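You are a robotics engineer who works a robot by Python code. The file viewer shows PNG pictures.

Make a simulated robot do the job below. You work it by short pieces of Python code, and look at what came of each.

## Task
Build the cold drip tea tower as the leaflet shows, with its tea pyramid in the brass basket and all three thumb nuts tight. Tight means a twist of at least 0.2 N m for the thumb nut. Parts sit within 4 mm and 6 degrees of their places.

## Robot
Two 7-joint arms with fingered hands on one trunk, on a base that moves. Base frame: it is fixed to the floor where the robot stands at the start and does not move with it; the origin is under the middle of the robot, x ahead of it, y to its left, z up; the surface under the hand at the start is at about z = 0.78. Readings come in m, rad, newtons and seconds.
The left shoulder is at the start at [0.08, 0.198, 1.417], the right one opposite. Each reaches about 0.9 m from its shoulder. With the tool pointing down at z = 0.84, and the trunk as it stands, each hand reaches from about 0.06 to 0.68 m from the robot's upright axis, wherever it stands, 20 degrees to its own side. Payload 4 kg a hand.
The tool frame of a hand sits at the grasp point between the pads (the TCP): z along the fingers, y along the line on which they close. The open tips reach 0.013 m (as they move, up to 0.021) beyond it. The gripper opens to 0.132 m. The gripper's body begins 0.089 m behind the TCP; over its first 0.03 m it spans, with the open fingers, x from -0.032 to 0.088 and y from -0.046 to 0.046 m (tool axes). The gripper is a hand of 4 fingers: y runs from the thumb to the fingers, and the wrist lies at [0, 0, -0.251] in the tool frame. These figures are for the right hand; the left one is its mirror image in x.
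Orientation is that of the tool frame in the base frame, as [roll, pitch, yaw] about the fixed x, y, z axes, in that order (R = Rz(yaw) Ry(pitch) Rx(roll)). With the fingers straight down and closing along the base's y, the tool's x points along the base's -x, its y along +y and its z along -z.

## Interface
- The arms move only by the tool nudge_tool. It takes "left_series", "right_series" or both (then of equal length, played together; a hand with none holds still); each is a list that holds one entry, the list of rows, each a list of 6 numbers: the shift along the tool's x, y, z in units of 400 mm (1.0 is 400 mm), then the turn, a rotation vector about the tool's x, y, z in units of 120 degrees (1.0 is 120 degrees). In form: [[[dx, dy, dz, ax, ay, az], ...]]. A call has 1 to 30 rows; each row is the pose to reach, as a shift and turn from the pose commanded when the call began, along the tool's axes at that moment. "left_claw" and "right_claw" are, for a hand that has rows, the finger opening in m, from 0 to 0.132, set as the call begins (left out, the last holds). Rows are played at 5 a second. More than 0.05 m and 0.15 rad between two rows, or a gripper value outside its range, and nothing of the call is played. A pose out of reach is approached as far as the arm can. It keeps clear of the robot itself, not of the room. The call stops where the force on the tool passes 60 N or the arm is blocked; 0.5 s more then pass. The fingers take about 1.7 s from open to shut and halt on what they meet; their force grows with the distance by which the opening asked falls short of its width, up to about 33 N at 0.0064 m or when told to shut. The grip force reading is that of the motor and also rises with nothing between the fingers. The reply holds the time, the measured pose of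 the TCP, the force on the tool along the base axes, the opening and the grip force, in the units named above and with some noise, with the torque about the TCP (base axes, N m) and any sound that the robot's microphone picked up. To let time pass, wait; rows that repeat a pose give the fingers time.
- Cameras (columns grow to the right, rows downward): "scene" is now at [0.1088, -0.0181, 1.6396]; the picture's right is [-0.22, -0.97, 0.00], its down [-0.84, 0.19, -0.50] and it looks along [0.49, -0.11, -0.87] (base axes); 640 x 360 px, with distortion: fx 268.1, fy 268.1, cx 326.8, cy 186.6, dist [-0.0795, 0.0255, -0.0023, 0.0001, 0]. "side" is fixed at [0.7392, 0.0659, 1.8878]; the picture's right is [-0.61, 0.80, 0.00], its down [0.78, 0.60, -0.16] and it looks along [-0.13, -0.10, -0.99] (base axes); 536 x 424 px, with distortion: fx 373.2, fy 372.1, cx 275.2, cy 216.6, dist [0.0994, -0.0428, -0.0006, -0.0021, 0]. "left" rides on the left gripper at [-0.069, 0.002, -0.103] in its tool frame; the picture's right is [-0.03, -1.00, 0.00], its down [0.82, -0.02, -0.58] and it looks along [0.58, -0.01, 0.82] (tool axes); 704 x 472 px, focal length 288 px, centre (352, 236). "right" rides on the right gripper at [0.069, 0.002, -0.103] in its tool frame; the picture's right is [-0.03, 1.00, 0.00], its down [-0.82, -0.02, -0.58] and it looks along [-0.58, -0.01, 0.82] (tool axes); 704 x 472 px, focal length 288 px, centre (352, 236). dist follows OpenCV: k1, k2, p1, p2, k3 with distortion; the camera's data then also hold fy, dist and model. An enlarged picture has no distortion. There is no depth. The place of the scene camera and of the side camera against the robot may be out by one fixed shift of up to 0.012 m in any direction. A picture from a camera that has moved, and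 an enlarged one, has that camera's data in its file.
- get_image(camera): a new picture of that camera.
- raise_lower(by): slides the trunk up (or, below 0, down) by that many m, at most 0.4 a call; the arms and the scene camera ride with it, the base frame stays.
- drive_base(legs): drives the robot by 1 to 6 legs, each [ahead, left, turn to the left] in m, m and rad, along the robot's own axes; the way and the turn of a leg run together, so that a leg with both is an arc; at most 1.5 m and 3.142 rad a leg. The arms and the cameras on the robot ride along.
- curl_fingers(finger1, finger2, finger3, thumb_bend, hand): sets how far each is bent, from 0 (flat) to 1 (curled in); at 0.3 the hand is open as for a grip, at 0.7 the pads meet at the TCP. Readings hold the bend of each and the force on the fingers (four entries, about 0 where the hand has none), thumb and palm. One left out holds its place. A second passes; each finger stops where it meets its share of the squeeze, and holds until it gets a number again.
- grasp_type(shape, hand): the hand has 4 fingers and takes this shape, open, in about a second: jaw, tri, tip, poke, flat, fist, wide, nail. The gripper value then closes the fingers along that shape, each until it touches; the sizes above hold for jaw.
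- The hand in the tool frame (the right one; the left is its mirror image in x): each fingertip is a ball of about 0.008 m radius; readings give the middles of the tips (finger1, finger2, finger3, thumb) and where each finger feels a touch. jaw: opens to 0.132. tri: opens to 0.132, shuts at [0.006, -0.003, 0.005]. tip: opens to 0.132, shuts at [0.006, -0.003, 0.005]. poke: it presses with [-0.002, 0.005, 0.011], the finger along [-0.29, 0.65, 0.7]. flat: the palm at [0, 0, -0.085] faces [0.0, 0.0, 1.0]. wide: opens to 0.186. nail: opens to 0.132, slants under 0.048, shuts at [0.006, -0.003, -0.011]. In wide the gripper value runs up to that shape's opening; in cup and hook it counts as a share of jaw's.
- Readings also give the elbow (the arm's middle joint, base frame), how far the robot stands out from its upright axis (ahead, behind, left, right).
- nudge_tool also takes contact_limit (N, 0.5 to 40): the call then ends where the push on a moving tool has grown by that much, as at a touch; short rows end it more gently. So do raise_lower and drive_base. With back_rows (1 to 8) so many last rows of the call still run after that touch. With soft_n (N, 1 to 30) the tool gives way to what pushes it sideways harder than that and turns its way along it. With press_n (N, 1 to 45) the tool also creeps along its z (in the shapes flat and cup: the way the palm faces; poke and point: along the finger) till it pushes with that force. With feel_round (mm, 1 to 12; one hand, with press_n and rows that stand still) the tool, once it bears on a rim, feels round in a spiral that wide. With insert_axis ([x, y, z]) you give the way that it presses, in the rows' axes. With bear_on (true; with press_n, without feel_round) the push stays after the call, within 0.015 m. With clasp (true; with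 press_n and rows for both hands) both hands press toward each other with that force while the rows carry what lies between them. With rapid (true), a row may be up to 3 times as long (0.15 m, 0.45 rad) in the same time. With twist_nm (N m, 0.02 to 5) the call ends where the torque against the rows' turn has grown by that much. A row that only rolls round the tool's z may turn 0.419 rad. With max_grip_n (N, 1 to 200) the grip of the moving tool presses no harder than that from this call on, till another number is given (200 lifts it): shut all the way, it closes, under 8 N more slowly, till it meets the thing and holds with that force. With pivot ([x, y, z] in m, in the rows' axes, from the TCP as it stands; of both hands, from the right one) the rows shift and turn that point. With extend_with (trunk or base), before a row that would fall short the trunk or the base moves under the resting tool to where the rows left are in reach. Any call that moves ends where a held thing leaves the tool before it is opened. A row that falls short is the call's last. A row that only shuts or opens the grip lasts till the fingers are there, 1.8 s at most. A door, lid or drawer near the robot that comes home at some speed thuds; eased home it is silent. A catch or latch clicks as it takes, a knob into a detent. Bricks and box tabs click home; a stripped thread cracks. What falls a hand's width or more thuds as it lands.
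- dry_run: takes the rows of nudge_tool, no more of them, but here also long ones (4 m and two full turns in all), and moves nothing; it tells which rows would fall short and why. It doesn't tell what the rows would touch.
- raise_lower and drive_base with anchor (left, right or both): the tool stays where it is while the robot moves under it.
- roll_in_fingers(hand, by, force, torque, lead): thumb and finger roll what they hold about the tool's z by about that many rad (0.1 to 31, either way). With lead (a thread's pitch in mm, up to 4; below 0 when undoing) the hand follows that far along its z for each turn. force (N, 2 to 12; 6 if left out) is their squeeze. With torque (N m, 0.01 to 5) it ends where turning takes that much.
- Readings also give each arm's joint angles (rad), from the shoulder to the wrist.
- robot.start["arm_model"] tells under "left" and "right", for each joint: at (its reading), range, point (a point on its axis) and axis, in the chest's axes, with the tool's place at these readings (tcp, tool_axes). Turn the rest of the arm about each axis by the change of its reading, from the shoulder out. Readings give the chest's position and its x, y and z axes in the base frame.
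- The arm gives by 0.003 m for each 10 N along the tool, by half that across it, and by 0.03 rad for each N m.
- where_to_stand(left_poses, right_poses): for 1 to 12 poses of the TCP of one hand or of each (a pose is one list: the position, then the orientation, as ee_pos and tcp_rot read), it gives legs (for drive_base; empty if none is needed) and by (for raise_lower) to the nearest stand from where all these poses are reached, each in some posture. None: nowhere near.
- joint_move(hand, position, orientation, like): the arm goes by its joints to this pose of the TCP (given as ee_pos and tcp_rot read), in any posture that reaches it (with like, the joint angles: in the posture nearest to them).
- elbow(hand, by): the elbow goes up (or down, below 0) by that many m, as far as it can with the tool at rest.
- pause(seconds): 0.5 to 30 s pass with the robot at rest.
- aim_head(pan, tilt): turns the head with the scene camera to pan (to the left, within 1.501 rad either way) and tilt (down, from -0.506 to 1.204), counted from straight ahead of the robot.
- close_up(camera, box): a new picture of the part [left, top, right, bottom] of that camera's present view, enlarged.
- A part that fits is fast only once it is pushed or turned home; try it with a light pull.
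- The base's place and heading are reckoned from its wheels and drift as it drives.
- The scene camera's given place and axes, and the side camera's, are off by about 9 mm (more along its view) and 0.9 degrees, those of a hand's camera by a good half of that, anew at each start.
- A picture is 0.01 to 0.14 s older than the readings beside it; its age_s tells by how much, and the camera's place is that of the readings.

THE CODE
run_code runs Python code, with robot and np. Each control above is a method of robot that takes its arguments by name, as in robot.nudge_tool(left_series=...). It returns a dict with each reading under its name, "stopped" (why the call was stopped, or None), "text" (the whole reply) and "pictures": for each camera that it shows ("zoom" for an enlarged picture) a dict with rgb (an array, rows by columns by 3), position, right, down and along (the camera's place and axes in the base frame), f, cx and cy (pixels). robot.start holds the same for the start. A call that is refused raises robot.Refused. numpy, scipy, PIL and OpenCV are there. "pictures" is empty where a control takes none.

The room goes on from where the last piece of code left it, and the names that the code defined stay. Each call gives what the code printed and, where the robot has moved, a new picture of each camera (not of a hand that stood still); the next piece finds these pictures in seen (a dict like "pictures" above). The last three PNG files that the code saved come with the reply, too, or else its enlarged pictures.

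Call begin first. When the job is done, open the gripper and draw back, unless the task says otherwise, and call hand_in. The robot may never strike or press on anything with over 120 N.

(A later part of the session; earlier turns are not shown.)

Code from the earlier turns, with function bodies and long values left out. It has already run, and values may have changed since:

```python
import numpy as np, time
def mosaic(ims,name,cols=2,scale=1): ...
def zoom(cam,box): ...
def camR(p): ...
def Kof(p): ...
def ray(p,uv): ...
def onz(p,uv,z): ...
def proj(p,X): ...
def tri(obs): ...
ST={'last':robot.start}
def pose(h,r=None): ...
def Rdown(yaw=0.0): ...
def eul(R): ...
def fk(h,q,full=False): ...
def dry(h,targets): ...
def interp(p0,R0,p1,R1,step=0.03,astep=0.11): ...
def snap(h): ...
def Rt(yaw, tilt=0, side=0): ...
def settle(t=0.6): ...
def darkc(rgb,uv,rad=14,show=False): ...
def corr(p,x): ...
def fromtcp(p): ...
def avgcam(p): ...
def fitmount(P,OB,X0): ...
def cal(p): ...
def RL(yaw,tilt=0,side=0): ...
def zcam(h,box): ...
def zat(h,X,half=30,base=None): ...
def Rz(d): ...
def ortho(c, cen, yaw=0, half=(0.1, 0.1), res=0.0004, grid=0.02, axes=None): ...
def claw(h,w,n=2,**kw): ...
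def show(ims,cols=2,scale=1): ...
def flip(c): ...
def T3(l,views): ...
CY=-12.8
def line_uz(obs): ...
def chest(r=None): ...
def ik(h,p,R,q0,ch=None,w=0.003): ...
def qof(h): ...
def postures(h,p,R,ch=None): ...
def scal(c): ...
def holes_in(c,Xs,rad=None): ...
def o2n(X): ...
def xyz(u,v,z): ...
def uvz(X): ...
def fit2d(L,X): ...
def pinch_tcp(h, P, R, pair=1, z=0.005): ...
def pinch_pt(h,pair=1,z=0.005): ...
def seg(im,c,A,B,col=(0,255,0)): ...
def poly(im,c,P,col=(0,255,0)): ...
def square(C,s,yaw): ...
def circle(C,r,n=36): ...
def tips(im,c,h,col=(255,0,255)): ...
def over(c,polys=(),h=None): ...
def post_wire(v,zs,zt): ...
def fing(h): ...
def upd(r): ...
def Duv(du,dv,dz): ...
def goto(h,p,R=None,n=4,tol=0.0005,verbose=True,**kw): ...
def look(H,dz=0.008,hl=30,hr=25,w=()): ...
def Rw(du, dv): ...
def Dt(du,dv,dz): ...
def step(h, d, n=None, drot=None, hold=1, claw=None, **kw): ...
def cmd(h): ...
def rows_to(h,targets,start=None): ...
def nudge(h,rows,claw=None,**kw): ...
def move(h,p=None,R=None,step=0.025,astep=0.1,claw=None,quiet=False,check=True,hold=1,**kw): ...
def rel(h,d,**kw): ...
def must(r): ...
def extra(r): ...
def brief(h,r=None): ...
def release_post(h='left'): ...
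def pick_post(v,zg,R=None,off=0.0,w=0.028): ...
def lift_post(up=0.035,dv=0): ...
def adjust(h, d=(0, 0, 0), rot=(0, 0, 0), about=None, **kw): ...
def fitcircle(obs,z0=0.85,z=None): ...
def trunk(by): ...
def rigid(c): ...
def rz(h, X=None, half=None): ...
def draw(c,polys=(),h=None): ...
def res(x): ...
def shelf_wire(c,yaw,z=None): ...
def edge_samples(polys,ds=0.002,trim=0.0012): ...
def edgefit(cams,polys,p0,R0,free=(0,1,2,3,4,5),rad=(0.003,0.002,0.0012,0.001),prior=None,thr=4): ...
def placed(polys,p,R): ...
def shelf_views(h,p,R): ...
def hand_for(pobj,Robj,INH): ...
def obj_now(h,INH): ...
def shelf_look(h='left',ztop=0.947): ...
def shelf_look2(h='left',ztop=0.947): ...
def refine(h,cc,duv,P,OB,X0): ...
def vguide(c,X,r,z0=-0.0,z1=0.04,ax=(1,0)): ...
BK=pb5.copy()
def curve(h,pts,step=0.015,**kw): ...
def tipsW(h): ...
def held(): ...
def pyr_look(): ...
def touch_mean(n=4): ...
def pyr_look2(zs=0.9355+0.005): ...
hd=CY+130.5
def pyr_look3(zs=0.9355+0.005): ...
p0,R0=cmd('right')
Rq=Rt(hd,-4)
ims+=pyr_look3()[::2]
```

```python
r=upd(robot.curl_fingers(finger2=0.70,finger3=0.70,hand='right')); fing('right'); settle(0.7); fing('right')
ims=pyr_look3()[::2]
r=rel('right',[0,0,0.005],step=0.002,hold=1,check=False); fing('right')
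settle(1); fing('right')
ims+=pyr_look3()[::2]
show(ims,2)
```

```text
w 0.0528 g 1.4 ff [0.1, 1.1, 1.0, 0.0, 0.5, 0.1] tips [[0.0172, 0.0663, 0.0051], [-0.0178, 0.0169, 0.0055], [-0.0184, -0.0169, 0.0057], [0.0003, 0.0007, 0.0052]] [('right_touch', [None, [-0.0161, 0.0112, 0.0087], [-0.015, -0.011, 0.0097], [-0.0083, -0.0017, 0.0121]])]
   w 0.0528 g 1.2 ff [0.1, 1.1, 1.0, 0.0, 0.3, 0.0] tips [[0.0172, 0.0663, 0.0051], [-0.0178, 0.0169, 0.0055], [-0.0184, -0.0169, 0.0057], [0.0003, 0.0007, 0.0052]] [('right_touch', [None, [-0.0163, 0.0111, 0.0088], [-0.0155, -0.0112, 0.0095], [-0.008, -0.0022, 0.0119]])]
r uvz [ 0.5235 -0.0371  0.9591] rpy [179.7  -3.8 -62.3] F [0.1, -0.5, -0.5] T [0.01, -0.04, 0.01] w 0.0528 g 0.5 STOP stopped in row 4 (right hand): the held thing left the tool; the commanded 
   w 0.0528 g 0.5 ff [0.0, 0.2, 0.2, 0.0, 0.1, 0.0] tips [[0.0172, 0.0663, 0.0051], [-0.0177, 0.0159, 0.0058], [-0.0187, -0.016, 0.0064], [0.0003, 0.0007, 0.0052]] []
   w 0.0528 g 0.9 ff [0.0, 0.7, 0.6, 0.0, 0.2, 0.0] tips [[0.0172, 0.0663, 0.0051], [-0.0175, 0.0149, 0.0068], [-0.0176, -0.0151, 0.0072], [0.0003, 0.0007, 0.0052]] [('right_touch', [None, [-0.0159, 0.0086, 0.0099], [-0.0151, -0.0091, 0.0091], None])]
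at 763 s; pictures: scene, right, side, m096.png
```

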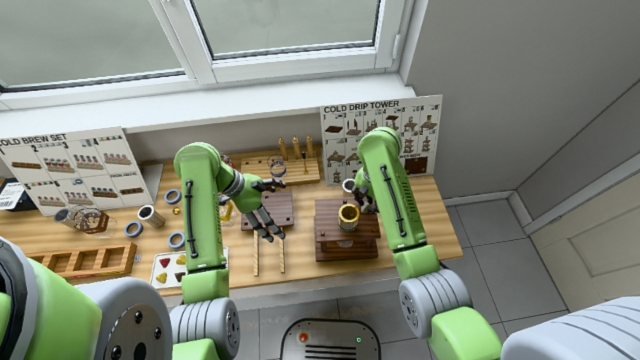

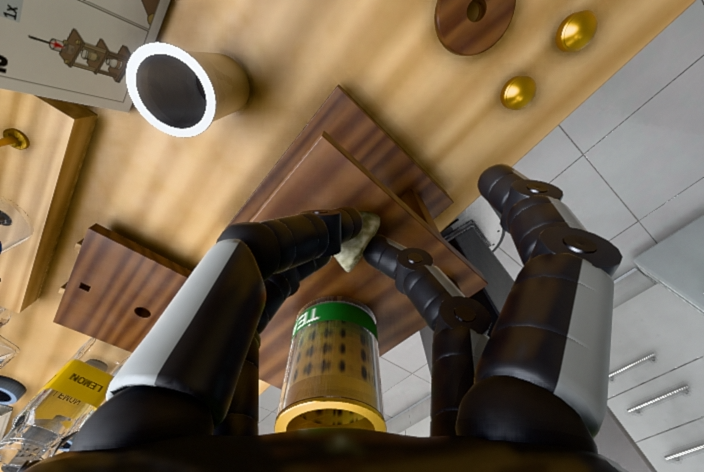

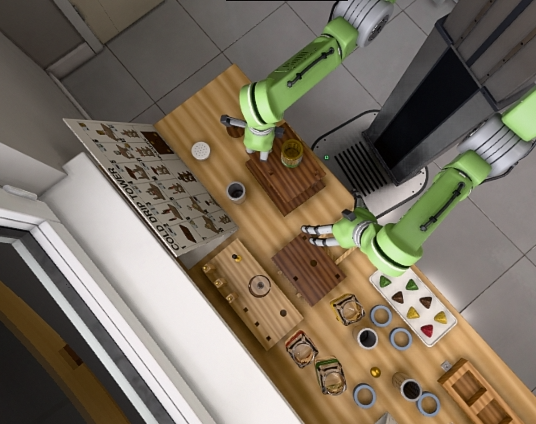

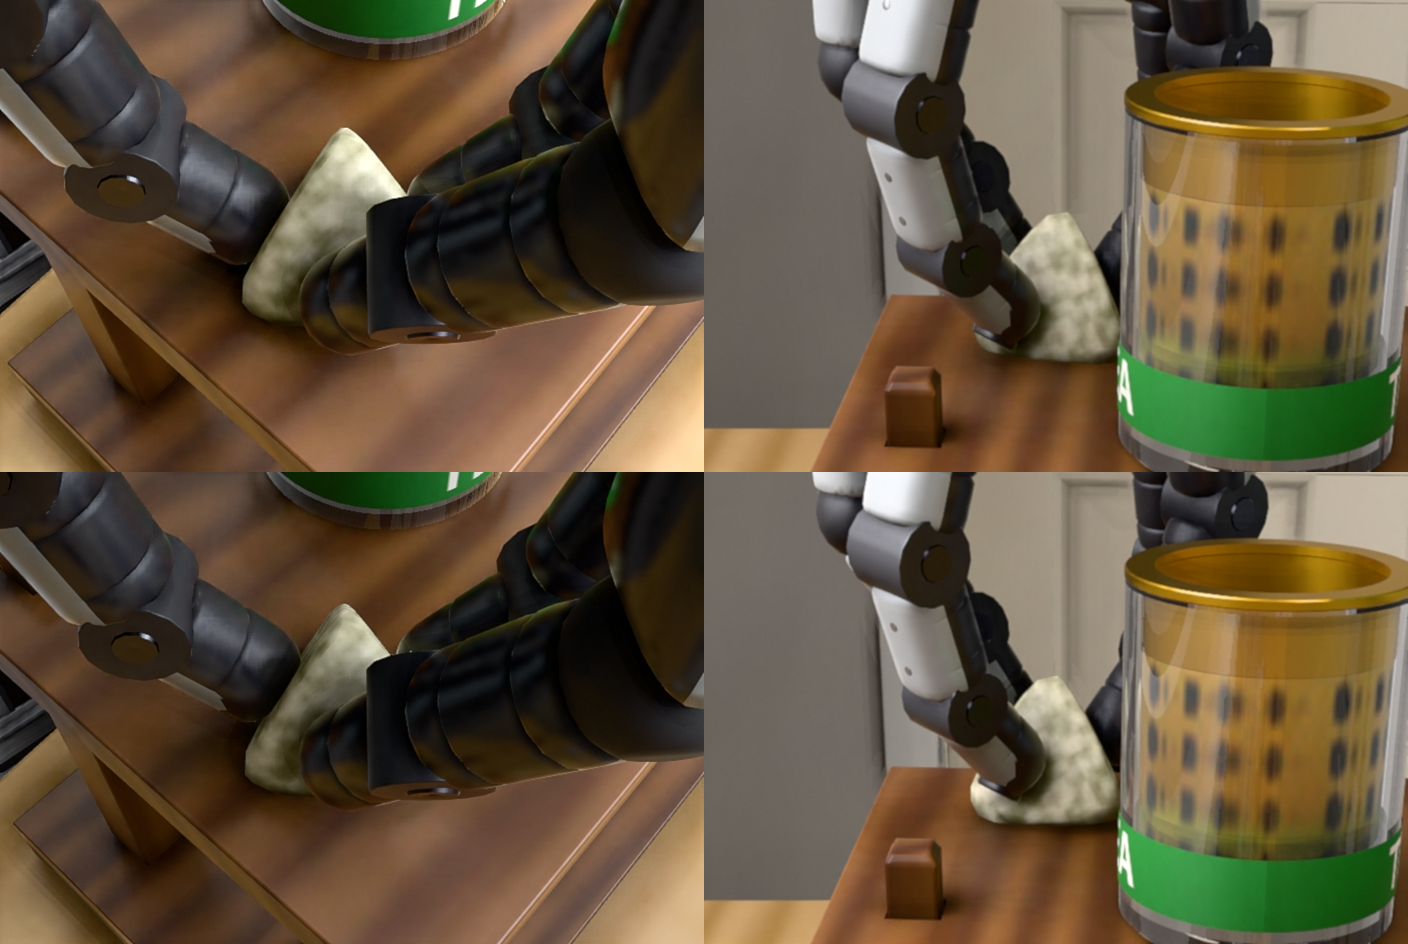

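```python
r=upd(robot.curl_fingers(finger2=0.60,finger3=0.60,hand='right')); settle(1.5); fing('right')
p0,R0=cmd('right')
must(move('right',p0-Rz(hd)@np.array([0.004,0,0]),R0,step=0.002,hold=1))
must(rel('right',[0,0,-0.0065],step=0.002,hold=1,check=False)); fing('right')
r=upd(robot.curl_fingers(finger2=0.625,finger3=0.625,hand='right')); settle(0.5); fing('right')
ims=pyr_look3()[:2]
must(rel('right',Duv(0.003,-0.017,0),step=0.0015,hold=1,check=False)); fing('right')
ims+=pyr_look3()[:2]
show(ims,2)
```

```text
w 0.0528 g 0.0 ff [0.0, 0.0, 0.1, 0.0, 0.1, 0.0] tips [[0.0172, 0.0663, 0.0051], [-0.0186, 0.0249, 0.0046], [-0.0185, -0.0253, 0.0047], [0.0003, 0.0007, 0.0052]] []
r uvz [ 0.5264 -0.0425  0.9599] rpy [179.7  -3.9 -62.3] F [0.4, 0.4, 0.5] T [-0.01, -0.02, -0.02] w 0.0528 g 0.0 
r uvz [ 0.5255 -0.0418  0.954 ] rpy [179.7  -3.9 -62.3] F [0.5, 0.1, -0.5] T [0.02, -0.02, 0.05] w 0.0528 g 0.1 
   w 0.0528 g 0.1 ff [0.1, 0.1, 0.1, 0.1, 0.0, 0.0] tips [[0.0172, 0.0663, 0.0051], [-0.0186, 0.0249, 0.0046], [-0.0185, -0.0253, 0.0047], [0.0003, 0.0007, 0.0052]] []
   w 0.0528 g 0.0 ff [0.0, 0.0, 0.0, 0.1, 0.1, 0.0] tips [[0.0172, 0.0663, 0.0051], [-0.0184, 0.0205, 0.0061], [-0.0183, -0.0224, 0.0052], [0.0003, 0.0007, 0.0052]] []
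r uvz [ 0.5289 -0.0582  0.9545] rpy [179.8  -3.9 -62.3] F [-1.2, 0.9, 0.3] T [0.0, 0.0, -0.01] w 0.0528 g 0.0 
   w 0.0528 g 0.0 ff [0.0, 0.0, 0.0, 0.0, 0.0, 0.0] tips [[0.0172, 0.0663, 0.0051], [-0.0184, 0.0205, 0.0061], [-0.0183, -0.0224, 0.0052], [0.0003, 0.0007, 0.0052]] []
at 772 s; pictures: scene, right, side, m097.png
```

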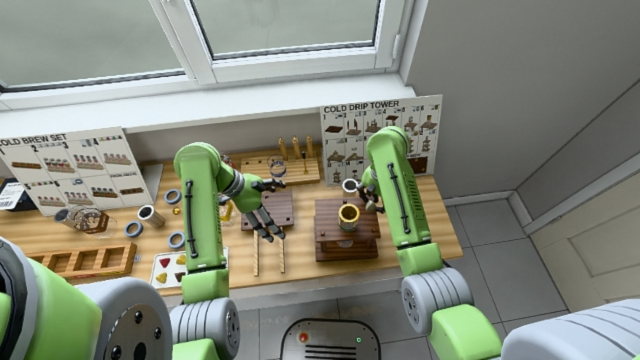

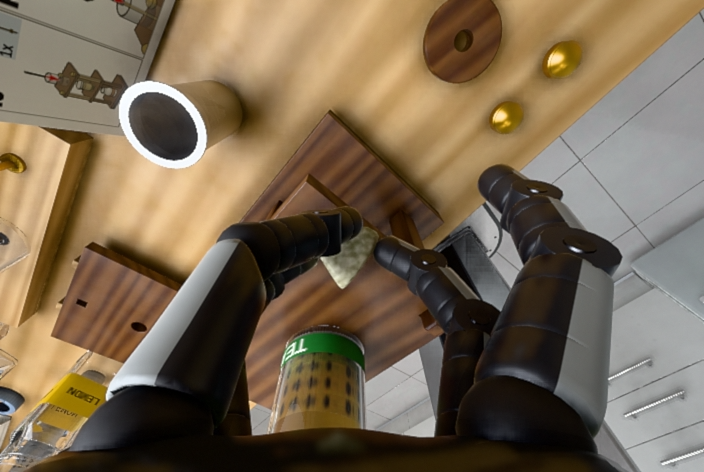

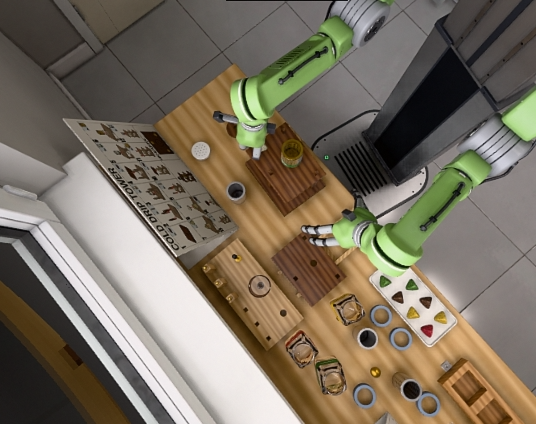

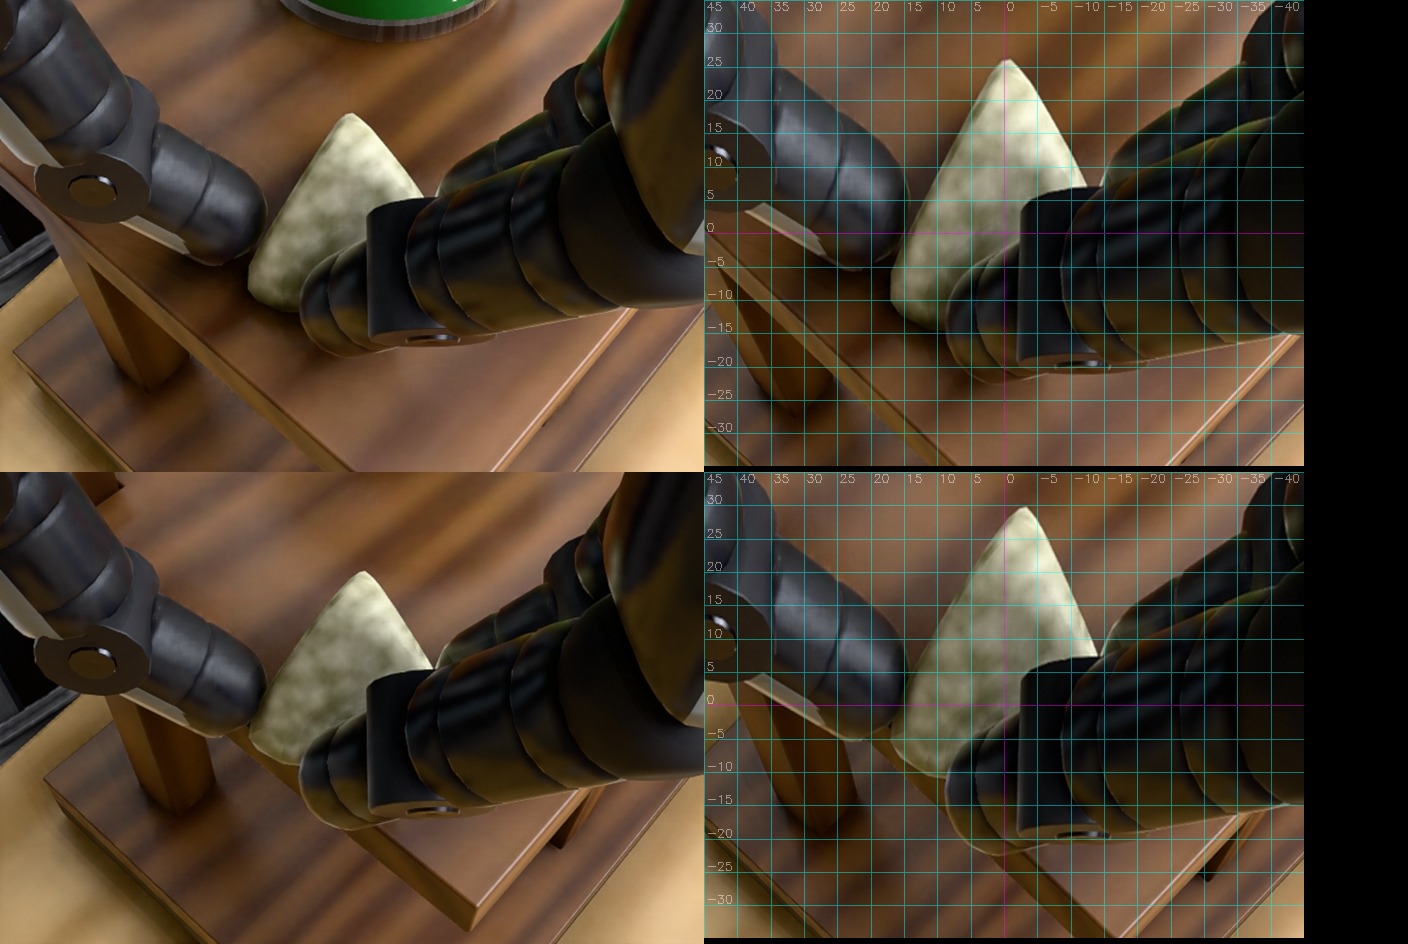

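```python
p0,R0=cmd('right'); c0=p0+Rz(hd)@np.array([0.019,0,0])
hd+=8; Rq=Rt(hd,-4)
pn=c0+Duv(0,-0.004,0)-Rz(hd)@np.array([0.019,0,0])
must(move('right',pn,Rq,step=0.001,astep=0.03,hold=1,check=False))
ims=pyr_look3()[:2]
r=upd(robot.curl_fingers(finger2=0.59,finger3=0.59,hand='right')); settle(1.0); fing('right')
p0,R0=cmd('right'); cen=p0+Rz(hd)@np.array([0.020,0,0]); print(uvz(cen))
must(move('right',np.r_[p0[:2],0.985],R0,step=0.004,hold=0))
must(move('right',np.r_[p0[:2],1.04],R0,step=0.015))
ims+=pyr_look3()[:2]
r=upd(robot.grasp_type(shape='jaw',hand='right'))
claw('right',0.046,4,max_grip_n=10); fing('right')
show(ims,2)
for H in (-17,163):
    W=[(np.r_[cen[:2],1.04],Rt(CY+h_)) for h_ in np.linspace(138,H,9)]+[(np.r_[cen[:2],0.949],Rt(CY+H)),(np.r_[BK[:2],1.03],Rt(CY+H))]
    print(H,dry('right',W))
```

```text
r uvz [ 0.5309 -0.0613  0.9537] rpy [-180.    -4.2  -54.3] F [-0.8, 0.5, -0.6] T [-0.01, -0.01, 0.03] w 0.0528 g 0.1 
   w 0.0528 g 0.0 ff [0.0, 0.0, 0.0, 0.1, 0.0, 0.1] tips [[0.0172, 0.0663, 0.0051], [-0.0183, 0.0261, 0.0047], [-0.0181, -0.0257, 0.0047], [0.0003, 0.0007, 0.0052]] []
[ 0.5158 -0.0471  0.9535]
r uvz [ 0.5311 -0.0607  0.9854] rpy [-180.    -4.2  -54.3] F [0.3, -0.3, 0.5] T [0.03, -0.01, -0.05] w 0.0528 g 0.1 
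r uvz [ 0.5314 -0.0606  1.0397] rpy [-180.    -4.2  -54.3] F [0.4, 0.2, 0.8] T [-0.03, 0.0, 0.01] w 0.0528 g 0.1 
   w 0.0465 g 0.1 ff [0.0, 0.1, 0.0, 0.1, 0.0, 0.0] tips [[0.0189, 0.031, 0.0051], [-0.018, 0.0309, 0.0055], [-0.0182, -0.0307, 0.0049], [0.0183, -0.0311, 0.0052]] []
-17 every row is in reach
163 right hand would fall short: row 9, 10 (row 9: joint 6, 7 at its end (1 is at the shoulder); short by 0.0 m and 0.052 rad; another posture of the arm reaches the last pose; with extend_with the robot looks for a place from which the rows are in reach)
at 782 s; pictures: scene, right, side, m098.png
```

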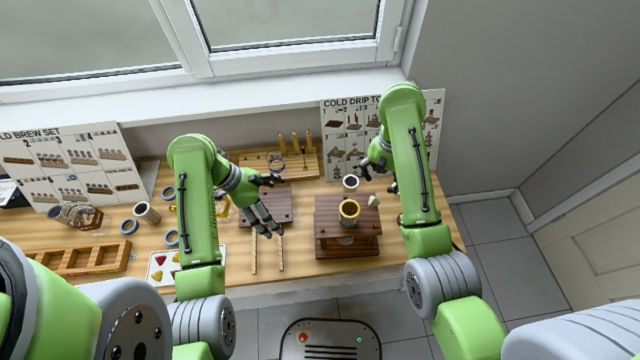

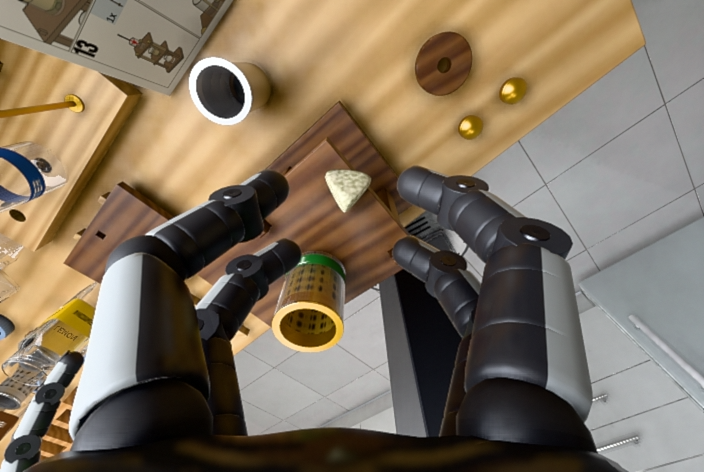

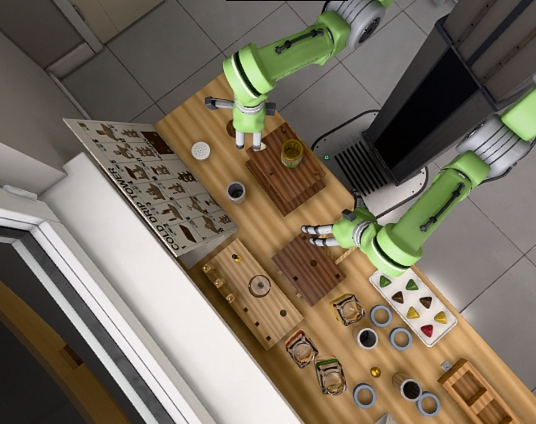

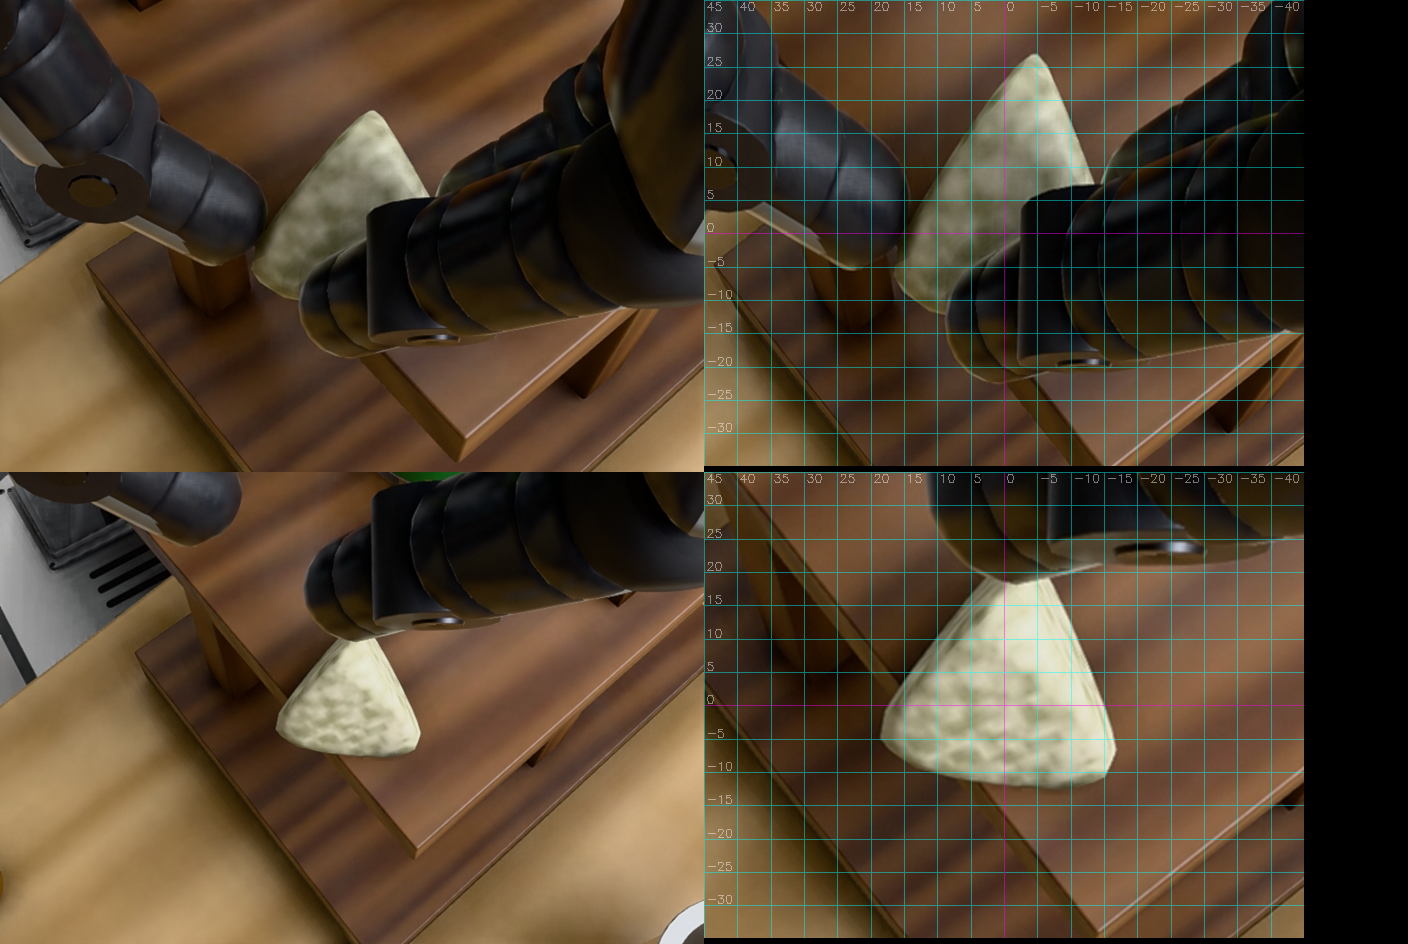

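```python
p0,R0=cmd('right')
cen=np.r_[(p0+Rz(hd)@np.array([0.0195,-0.001,0]))[:2],0.9355]
hd=CY-18; Rq=Rt(hd,0,7)
Pm=cen+Rz(hd)@np.array([0,-0.004,0.0068])
p=pinch_tcp('right',Pm,Rq,1); print(uvz(cen),uvz(p))
pts=[(np.r_[(p0+(p-p0)*s)[:2],1.042],Rt(CY+138.5+(-18-138.5)*s,0,7*s)) for s in np.linspace(0,1,7)[1:]]
must(curve('right',pts))
must(move('right',p+[0,0,0.03],Rq,step=0.008,hold=2,contact_limit=4))
def pyr_look4(zs=None):
    p0,R0=cmd('right'); mid=p0+R0@np.array([0.018,0,0.005]); X=np.r_[mid[:2],mid[2]-0.002 if zs is None else zs]
    c=rz('right',X,80)
    o=ortho(c,X,hd,half=(0.03,0.045),res=0.000128,grid=0.005)
    l=rz('left',X+[0,0,0.01],28)
    return [c['rgb'],o,l['rgb']]
show(pyr_look4(0.9405),2)
```

```text
[ 0.5171 -0.0467  0.9355] [ 0.5327 -0.0567  0.9473]
r uvz [ 0.5331 -0.0578  1.041 ] rpy [173.    0.1 149. ] F [-0.2, 0.2, 0.0] T [-0.02, 0.01, 0.01] w 0.0465 g 0.1 
r uvz [ 0.5303 -0.0571  0.9765] rpy [173.    0.1 149.1] F [0.7, -0.3, 0.5] T [0.02, 0.01, -0.03] w 0.0465 g 0.1
at 793 s; pictures: scene, right, side, m099.png
```

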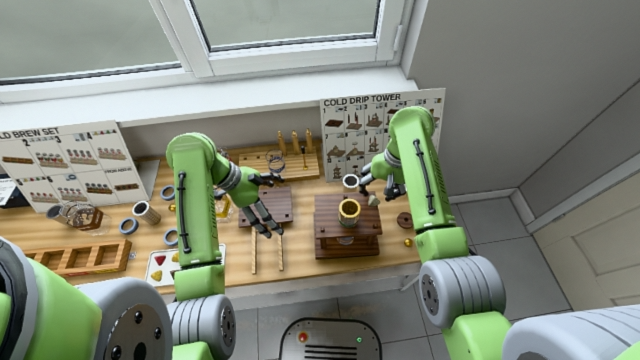

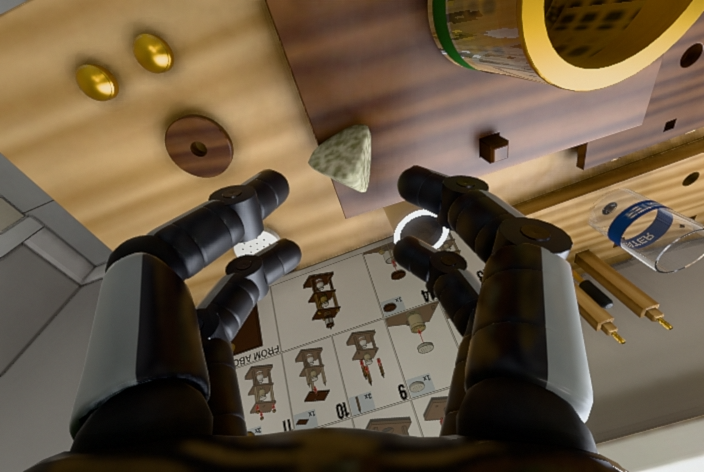

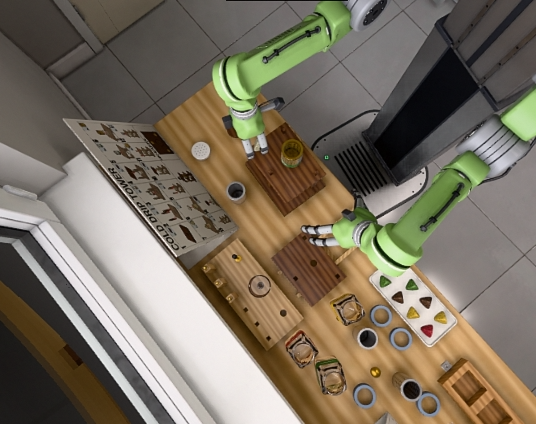

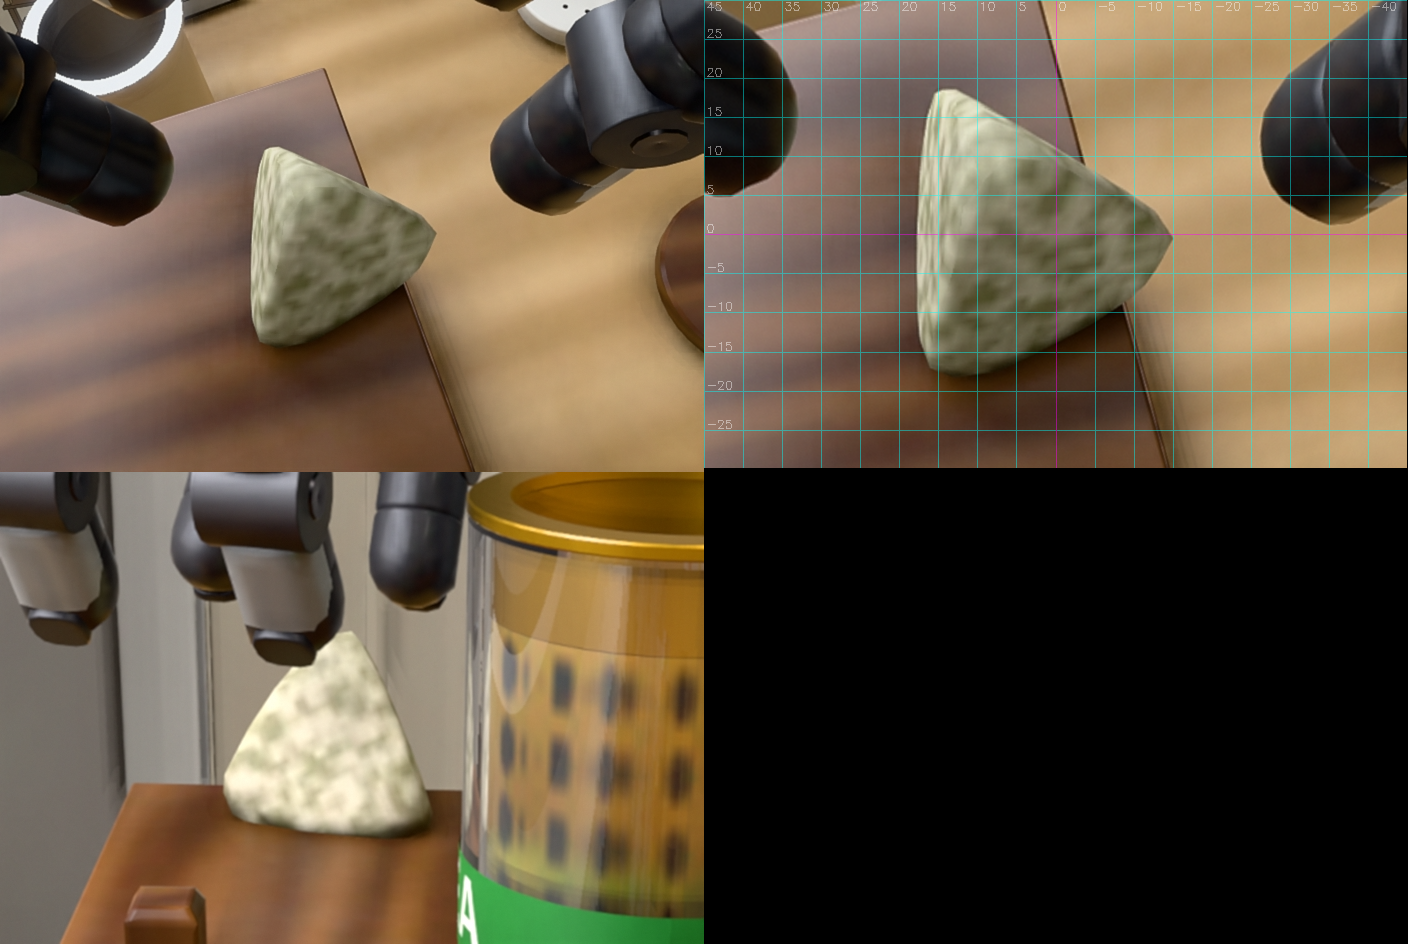

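```python
p0,R0=cmd('right')
p=p0+Rz(hd)@np.array([-0.0003,0.0014,0])
claw('right',0.040,2)
must(move('right',np.r_[p[:2],0.953],Rq,step=0.005,contact_limit=3,hold=1))
for k in range(8):
    r=rel('right',[0,0,-0.0012],step=0.002,hold=1,check=False,quiet=True)
    t=ST['last'].get('right_touch'); ff=ST['last']['right_finger forces']
    print(uvz(pose('right')[0]),ff,t)
    if max(ff)>0.4: break
show(pyr_look4(),2)
```

```text
r uvz [ 0.5325 -0.0556  0.9546] rpy [173.    0.1 149.1] F [-0.4, 1.1, -0.6] T [-0.01, 0.02, -0.02] w 0.0394 g 0.0 
[ 0.5323 -0.0546  0.9533] [0.1, 0.1, 0.0, 0.0, 0.0, 0.0] None
[ 0.5314 -0.0547  0.9518] [0.0, 0.0, 0.1, 0.1, 0.0, 0.1] None
[ 0.5314 -0.0563  0.9494] [0.0, 0.0, 0.0, 0.0, 0.1, 0.0] None
[ 0.5335 -0.0547  0.9492] [0.0, 0.1, 0.0, 0.0, 0.0, 0.1] None
[ 0.5336 -0.0555  0.9467] [0.1, 0.0, 0.0, 0.0, 0.0, 0.1] None
[ 0.532  -0.0537  0.9464] [0.1, 0.1, 0.1, 0.0, 0.1, 0.0] None
[ 0.532  -0.0535  0.9462] [0.5, 0.6, 0.0, 0.0, 0.1, 0.1] [[0.0201, 0.0269, 0.0141], [-0.014, 0.027, 0.0136], None, None]
at 800 s; pictures: scene, right, side, m100.png
```

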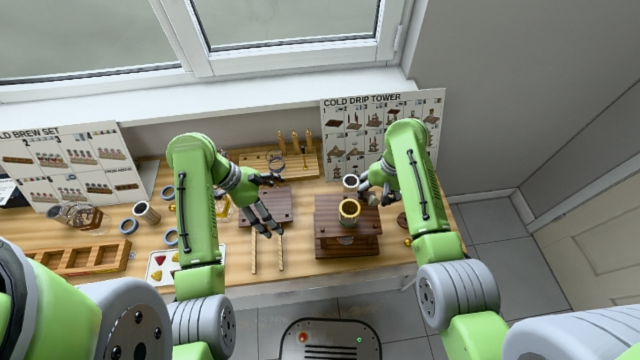

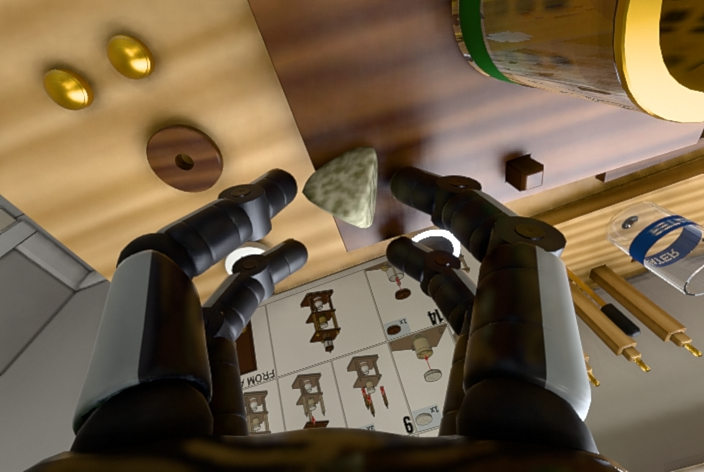

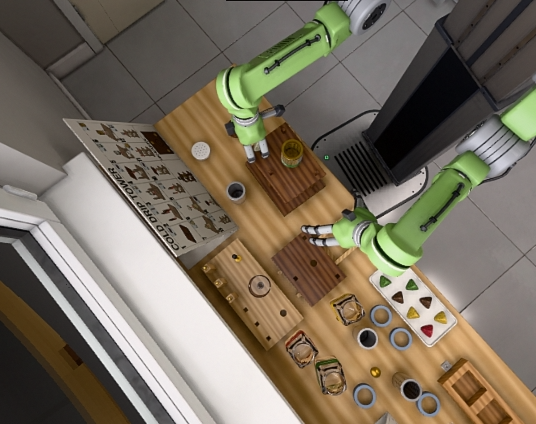

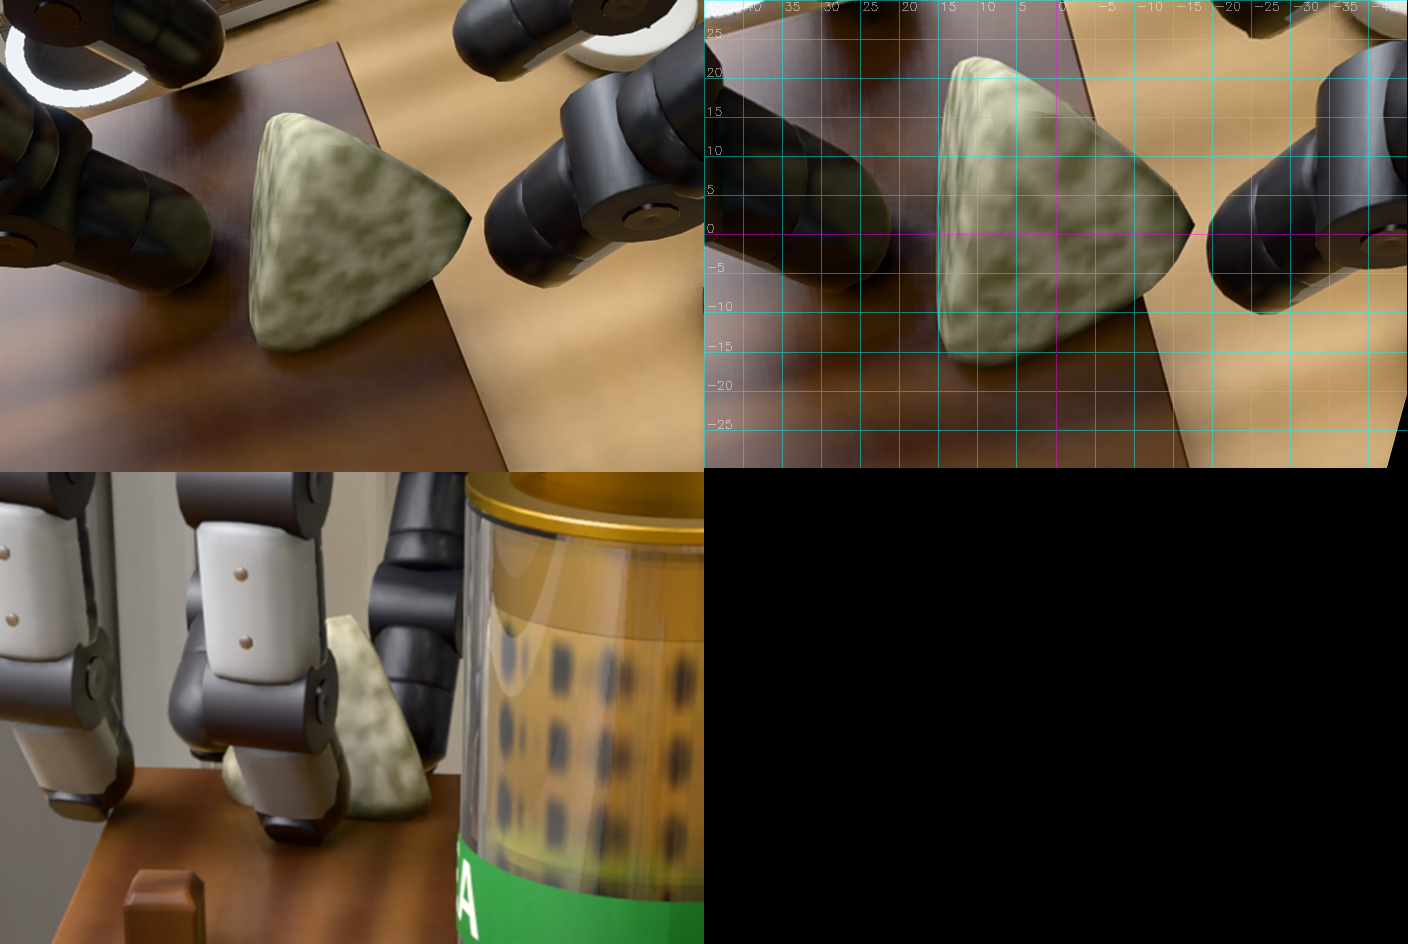

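```python
rel('right',Rz(hd)@np.array([0.0022,-0.002,0.0011]),check=False,hold=2); fing('right')
show(pyr_look4()[:2],2)
```

```text
r uvz [ 0.5338 -0.0562  0.9455] rpy [173.   -0.1 149.1] F [0.2, 0.1, -0.3] T [0.0, 0.01, 0.01] w 0.0395 g 0.1 
   w 0.0395 g 0.1 ff [0.1, 0.0, 0.0, 0.0, 0.0, 0.0] tips [[0.0179, 0.0285, 0.0052], [-0.0187, 0.0279, 0.0049], [-0.0181, -0.0261, 0.0041], [0.0181, -0.0282, 0.0064]] []
at 801 s; pictures: scene, right, side, m101.png
```

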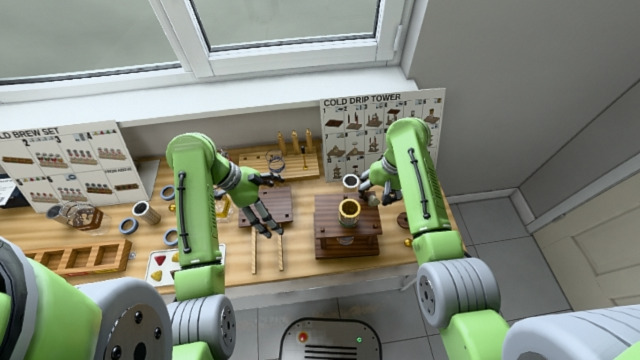

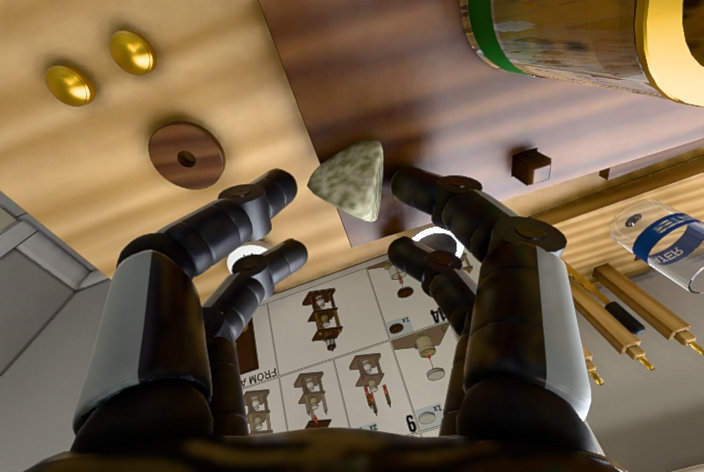

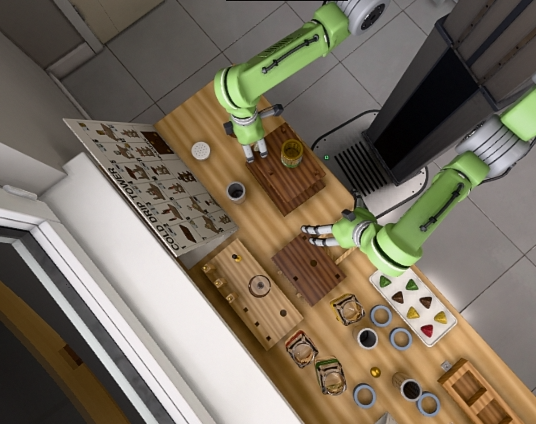

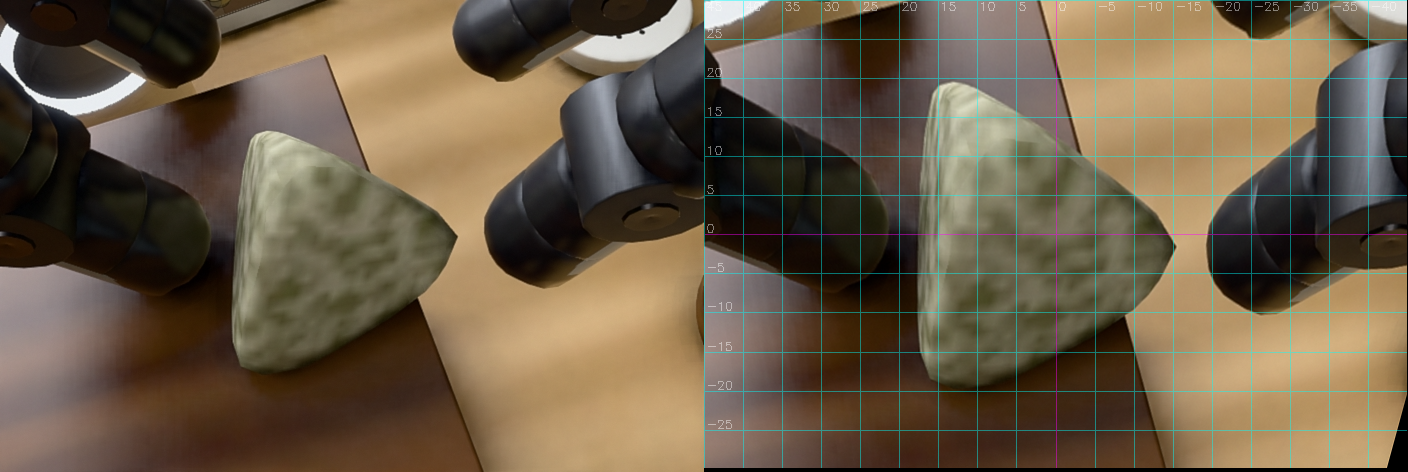

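```python
nudge('right',[[0]*6],max_grip_n=4)
r=upd(robot.curl_fingers(finger1=0.64,thumb_bend=0.64,hand='right')); fing('right')
def touch_mean(n=4):
    A=[]
    for k in range(n):
        r=settle(0.5); t=r.get('right_touch'); tp=np.array(r['right_fingertips'])
        if t and t[0] is not None and t[3] is not None: A.append(list((np.array(t[0])-tp[0])*1000)+list((np.array(t[3])-tp[3])*1000)+[r['right_finger forces'][0],r['right_finger forces'][4]])
    print('touch offsets',len(A),np.mean(A,0).round(2) if A else None, tp[[0,3]].tolist())
touch_mean(4); fing('right')
show(pyr_look4()[:2],2)
```

```text
w 0.0289 g 0.7 ff [0.2, 0.1, 0.1, 0.0, 0.2, 0.0] tips [[0.0178, 0.0257, 0.005], [-0.0187, 0.0279, 0.0049], [-0.0181, -0.0261, 0.0041], [0.0175, -0.0194, 0.0049]] []
touch offsets 4 [ 0.97 -5.72  1.63  2.15  7.12  0.85  0.7   0.62] [[0.0177, 0.0258, 0.0058], [0.0178, -0.0174, 0.0045]]
   w 0.0278 g 1.0 ff [0.9, 0.0, 0.1, 0.0, 0.8, 0.0] tips [[0.0177, 0.0258, 0.0058], [-0.0187, 0.0279, 0.0049], [-0.0181, -0.0261, 0.0041], [0.0178, -0.0174, 0.0045]] [('right_touch', [[0.0188, 0.0204, 0.0072], None, None, [0.0197, -0.0098, 0.0056]])]
at 804 s; pictures: scene, right, side, m102.png
```

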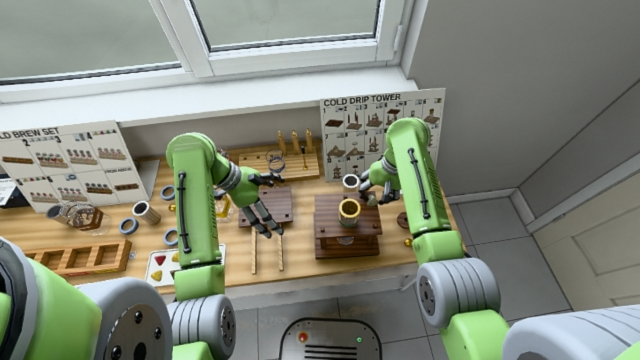

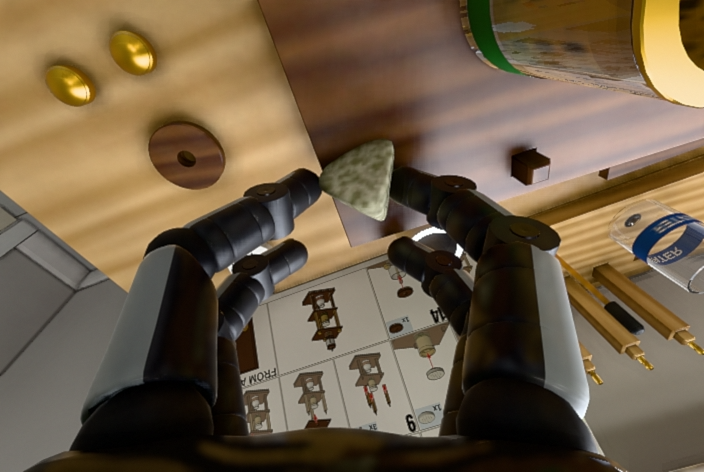

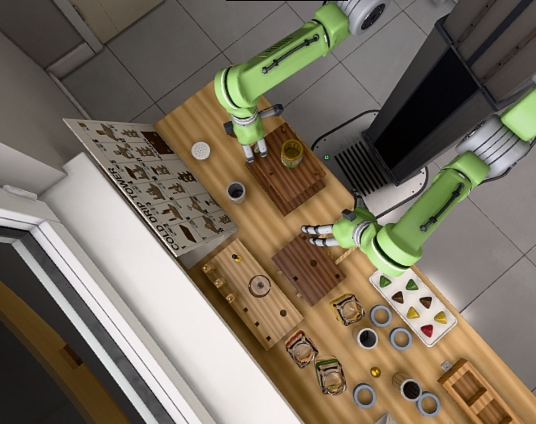

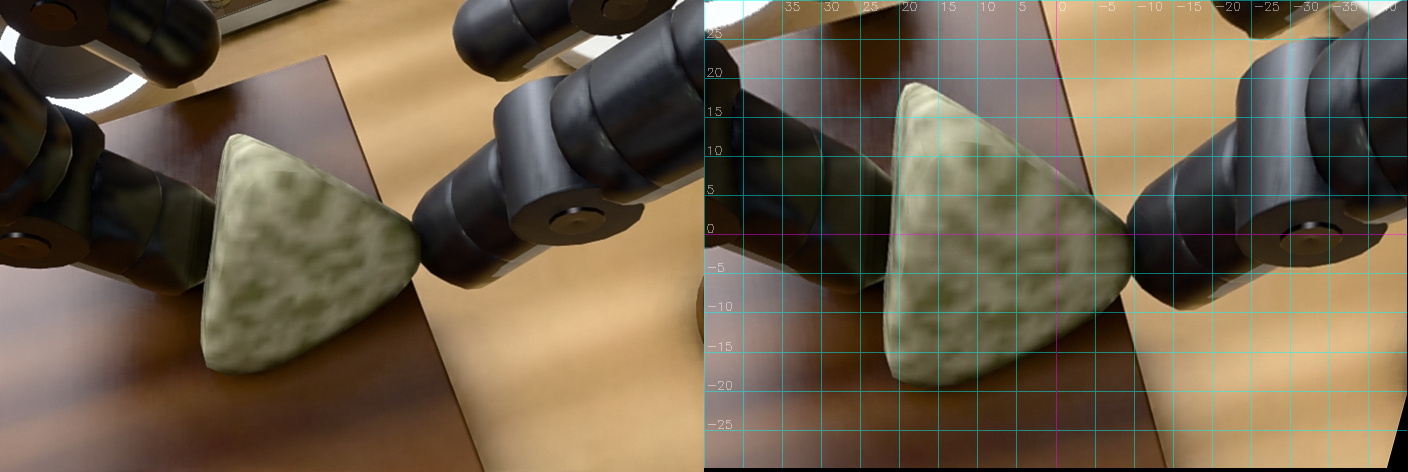

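```python
r=upd(robot.curl_fingers(finger1=0.575,thumb_bend=0.60,hand='right')); settle(1.0); fing('right')
p0,R0=cmd('right'); mid=p0+R0@np.array([0.018,0,0.005])
mid=mid+Rz(hd)@np.array([-0.0012+0.0014,0.0035,0.0009])   # the turn about the middle takes the thumb back by 1.5 mm
hd-=4; Rq=Rt(hd,0,7)
must(move('right',pinch_tcp('right',mid,Rq,1),Rq,step=0.002,astep=0.03,hold=2,check=False))
r=upd(robot.curl_fingers(finger1=0.595,thumb_bend=0.595,hand='right')); settle(0.5); fing('right')
show(pyr_look4()[:2],2)
```

```text
w 0.0382 g 0.2 ff [0.0, 0.0, 0.0, 0.0, 0.0, 0.1] tips [[0.0182, 0.0296, 0.0051], [-0.0187, 0.0279, 0.0049], [-0.0181, -0.0261, 0.0041], [0.019, -0.0246, 0.0044]] []
r uvz [ 0.5338 -0.0551  0.9465] rpy [173.   -0.1 145.4] F [0.6, 0.1, -0.8] T [0.01, -0.01, 0.05] w 0.0383 g 0.0 
   w 0.0373 g 0.1 ff [0.0, 0.0, 0.1, 0.0, 0.1, 0.0] tips [[0.018, 0.026, 0.0044], [-0.0187, 0.0279, 0.0049], [-0.0181, -0.0261, 0.0041], [0.018, -0.0256, 0.0047]] []
at 809 s; pictures: scene, right, side, m103.png
```

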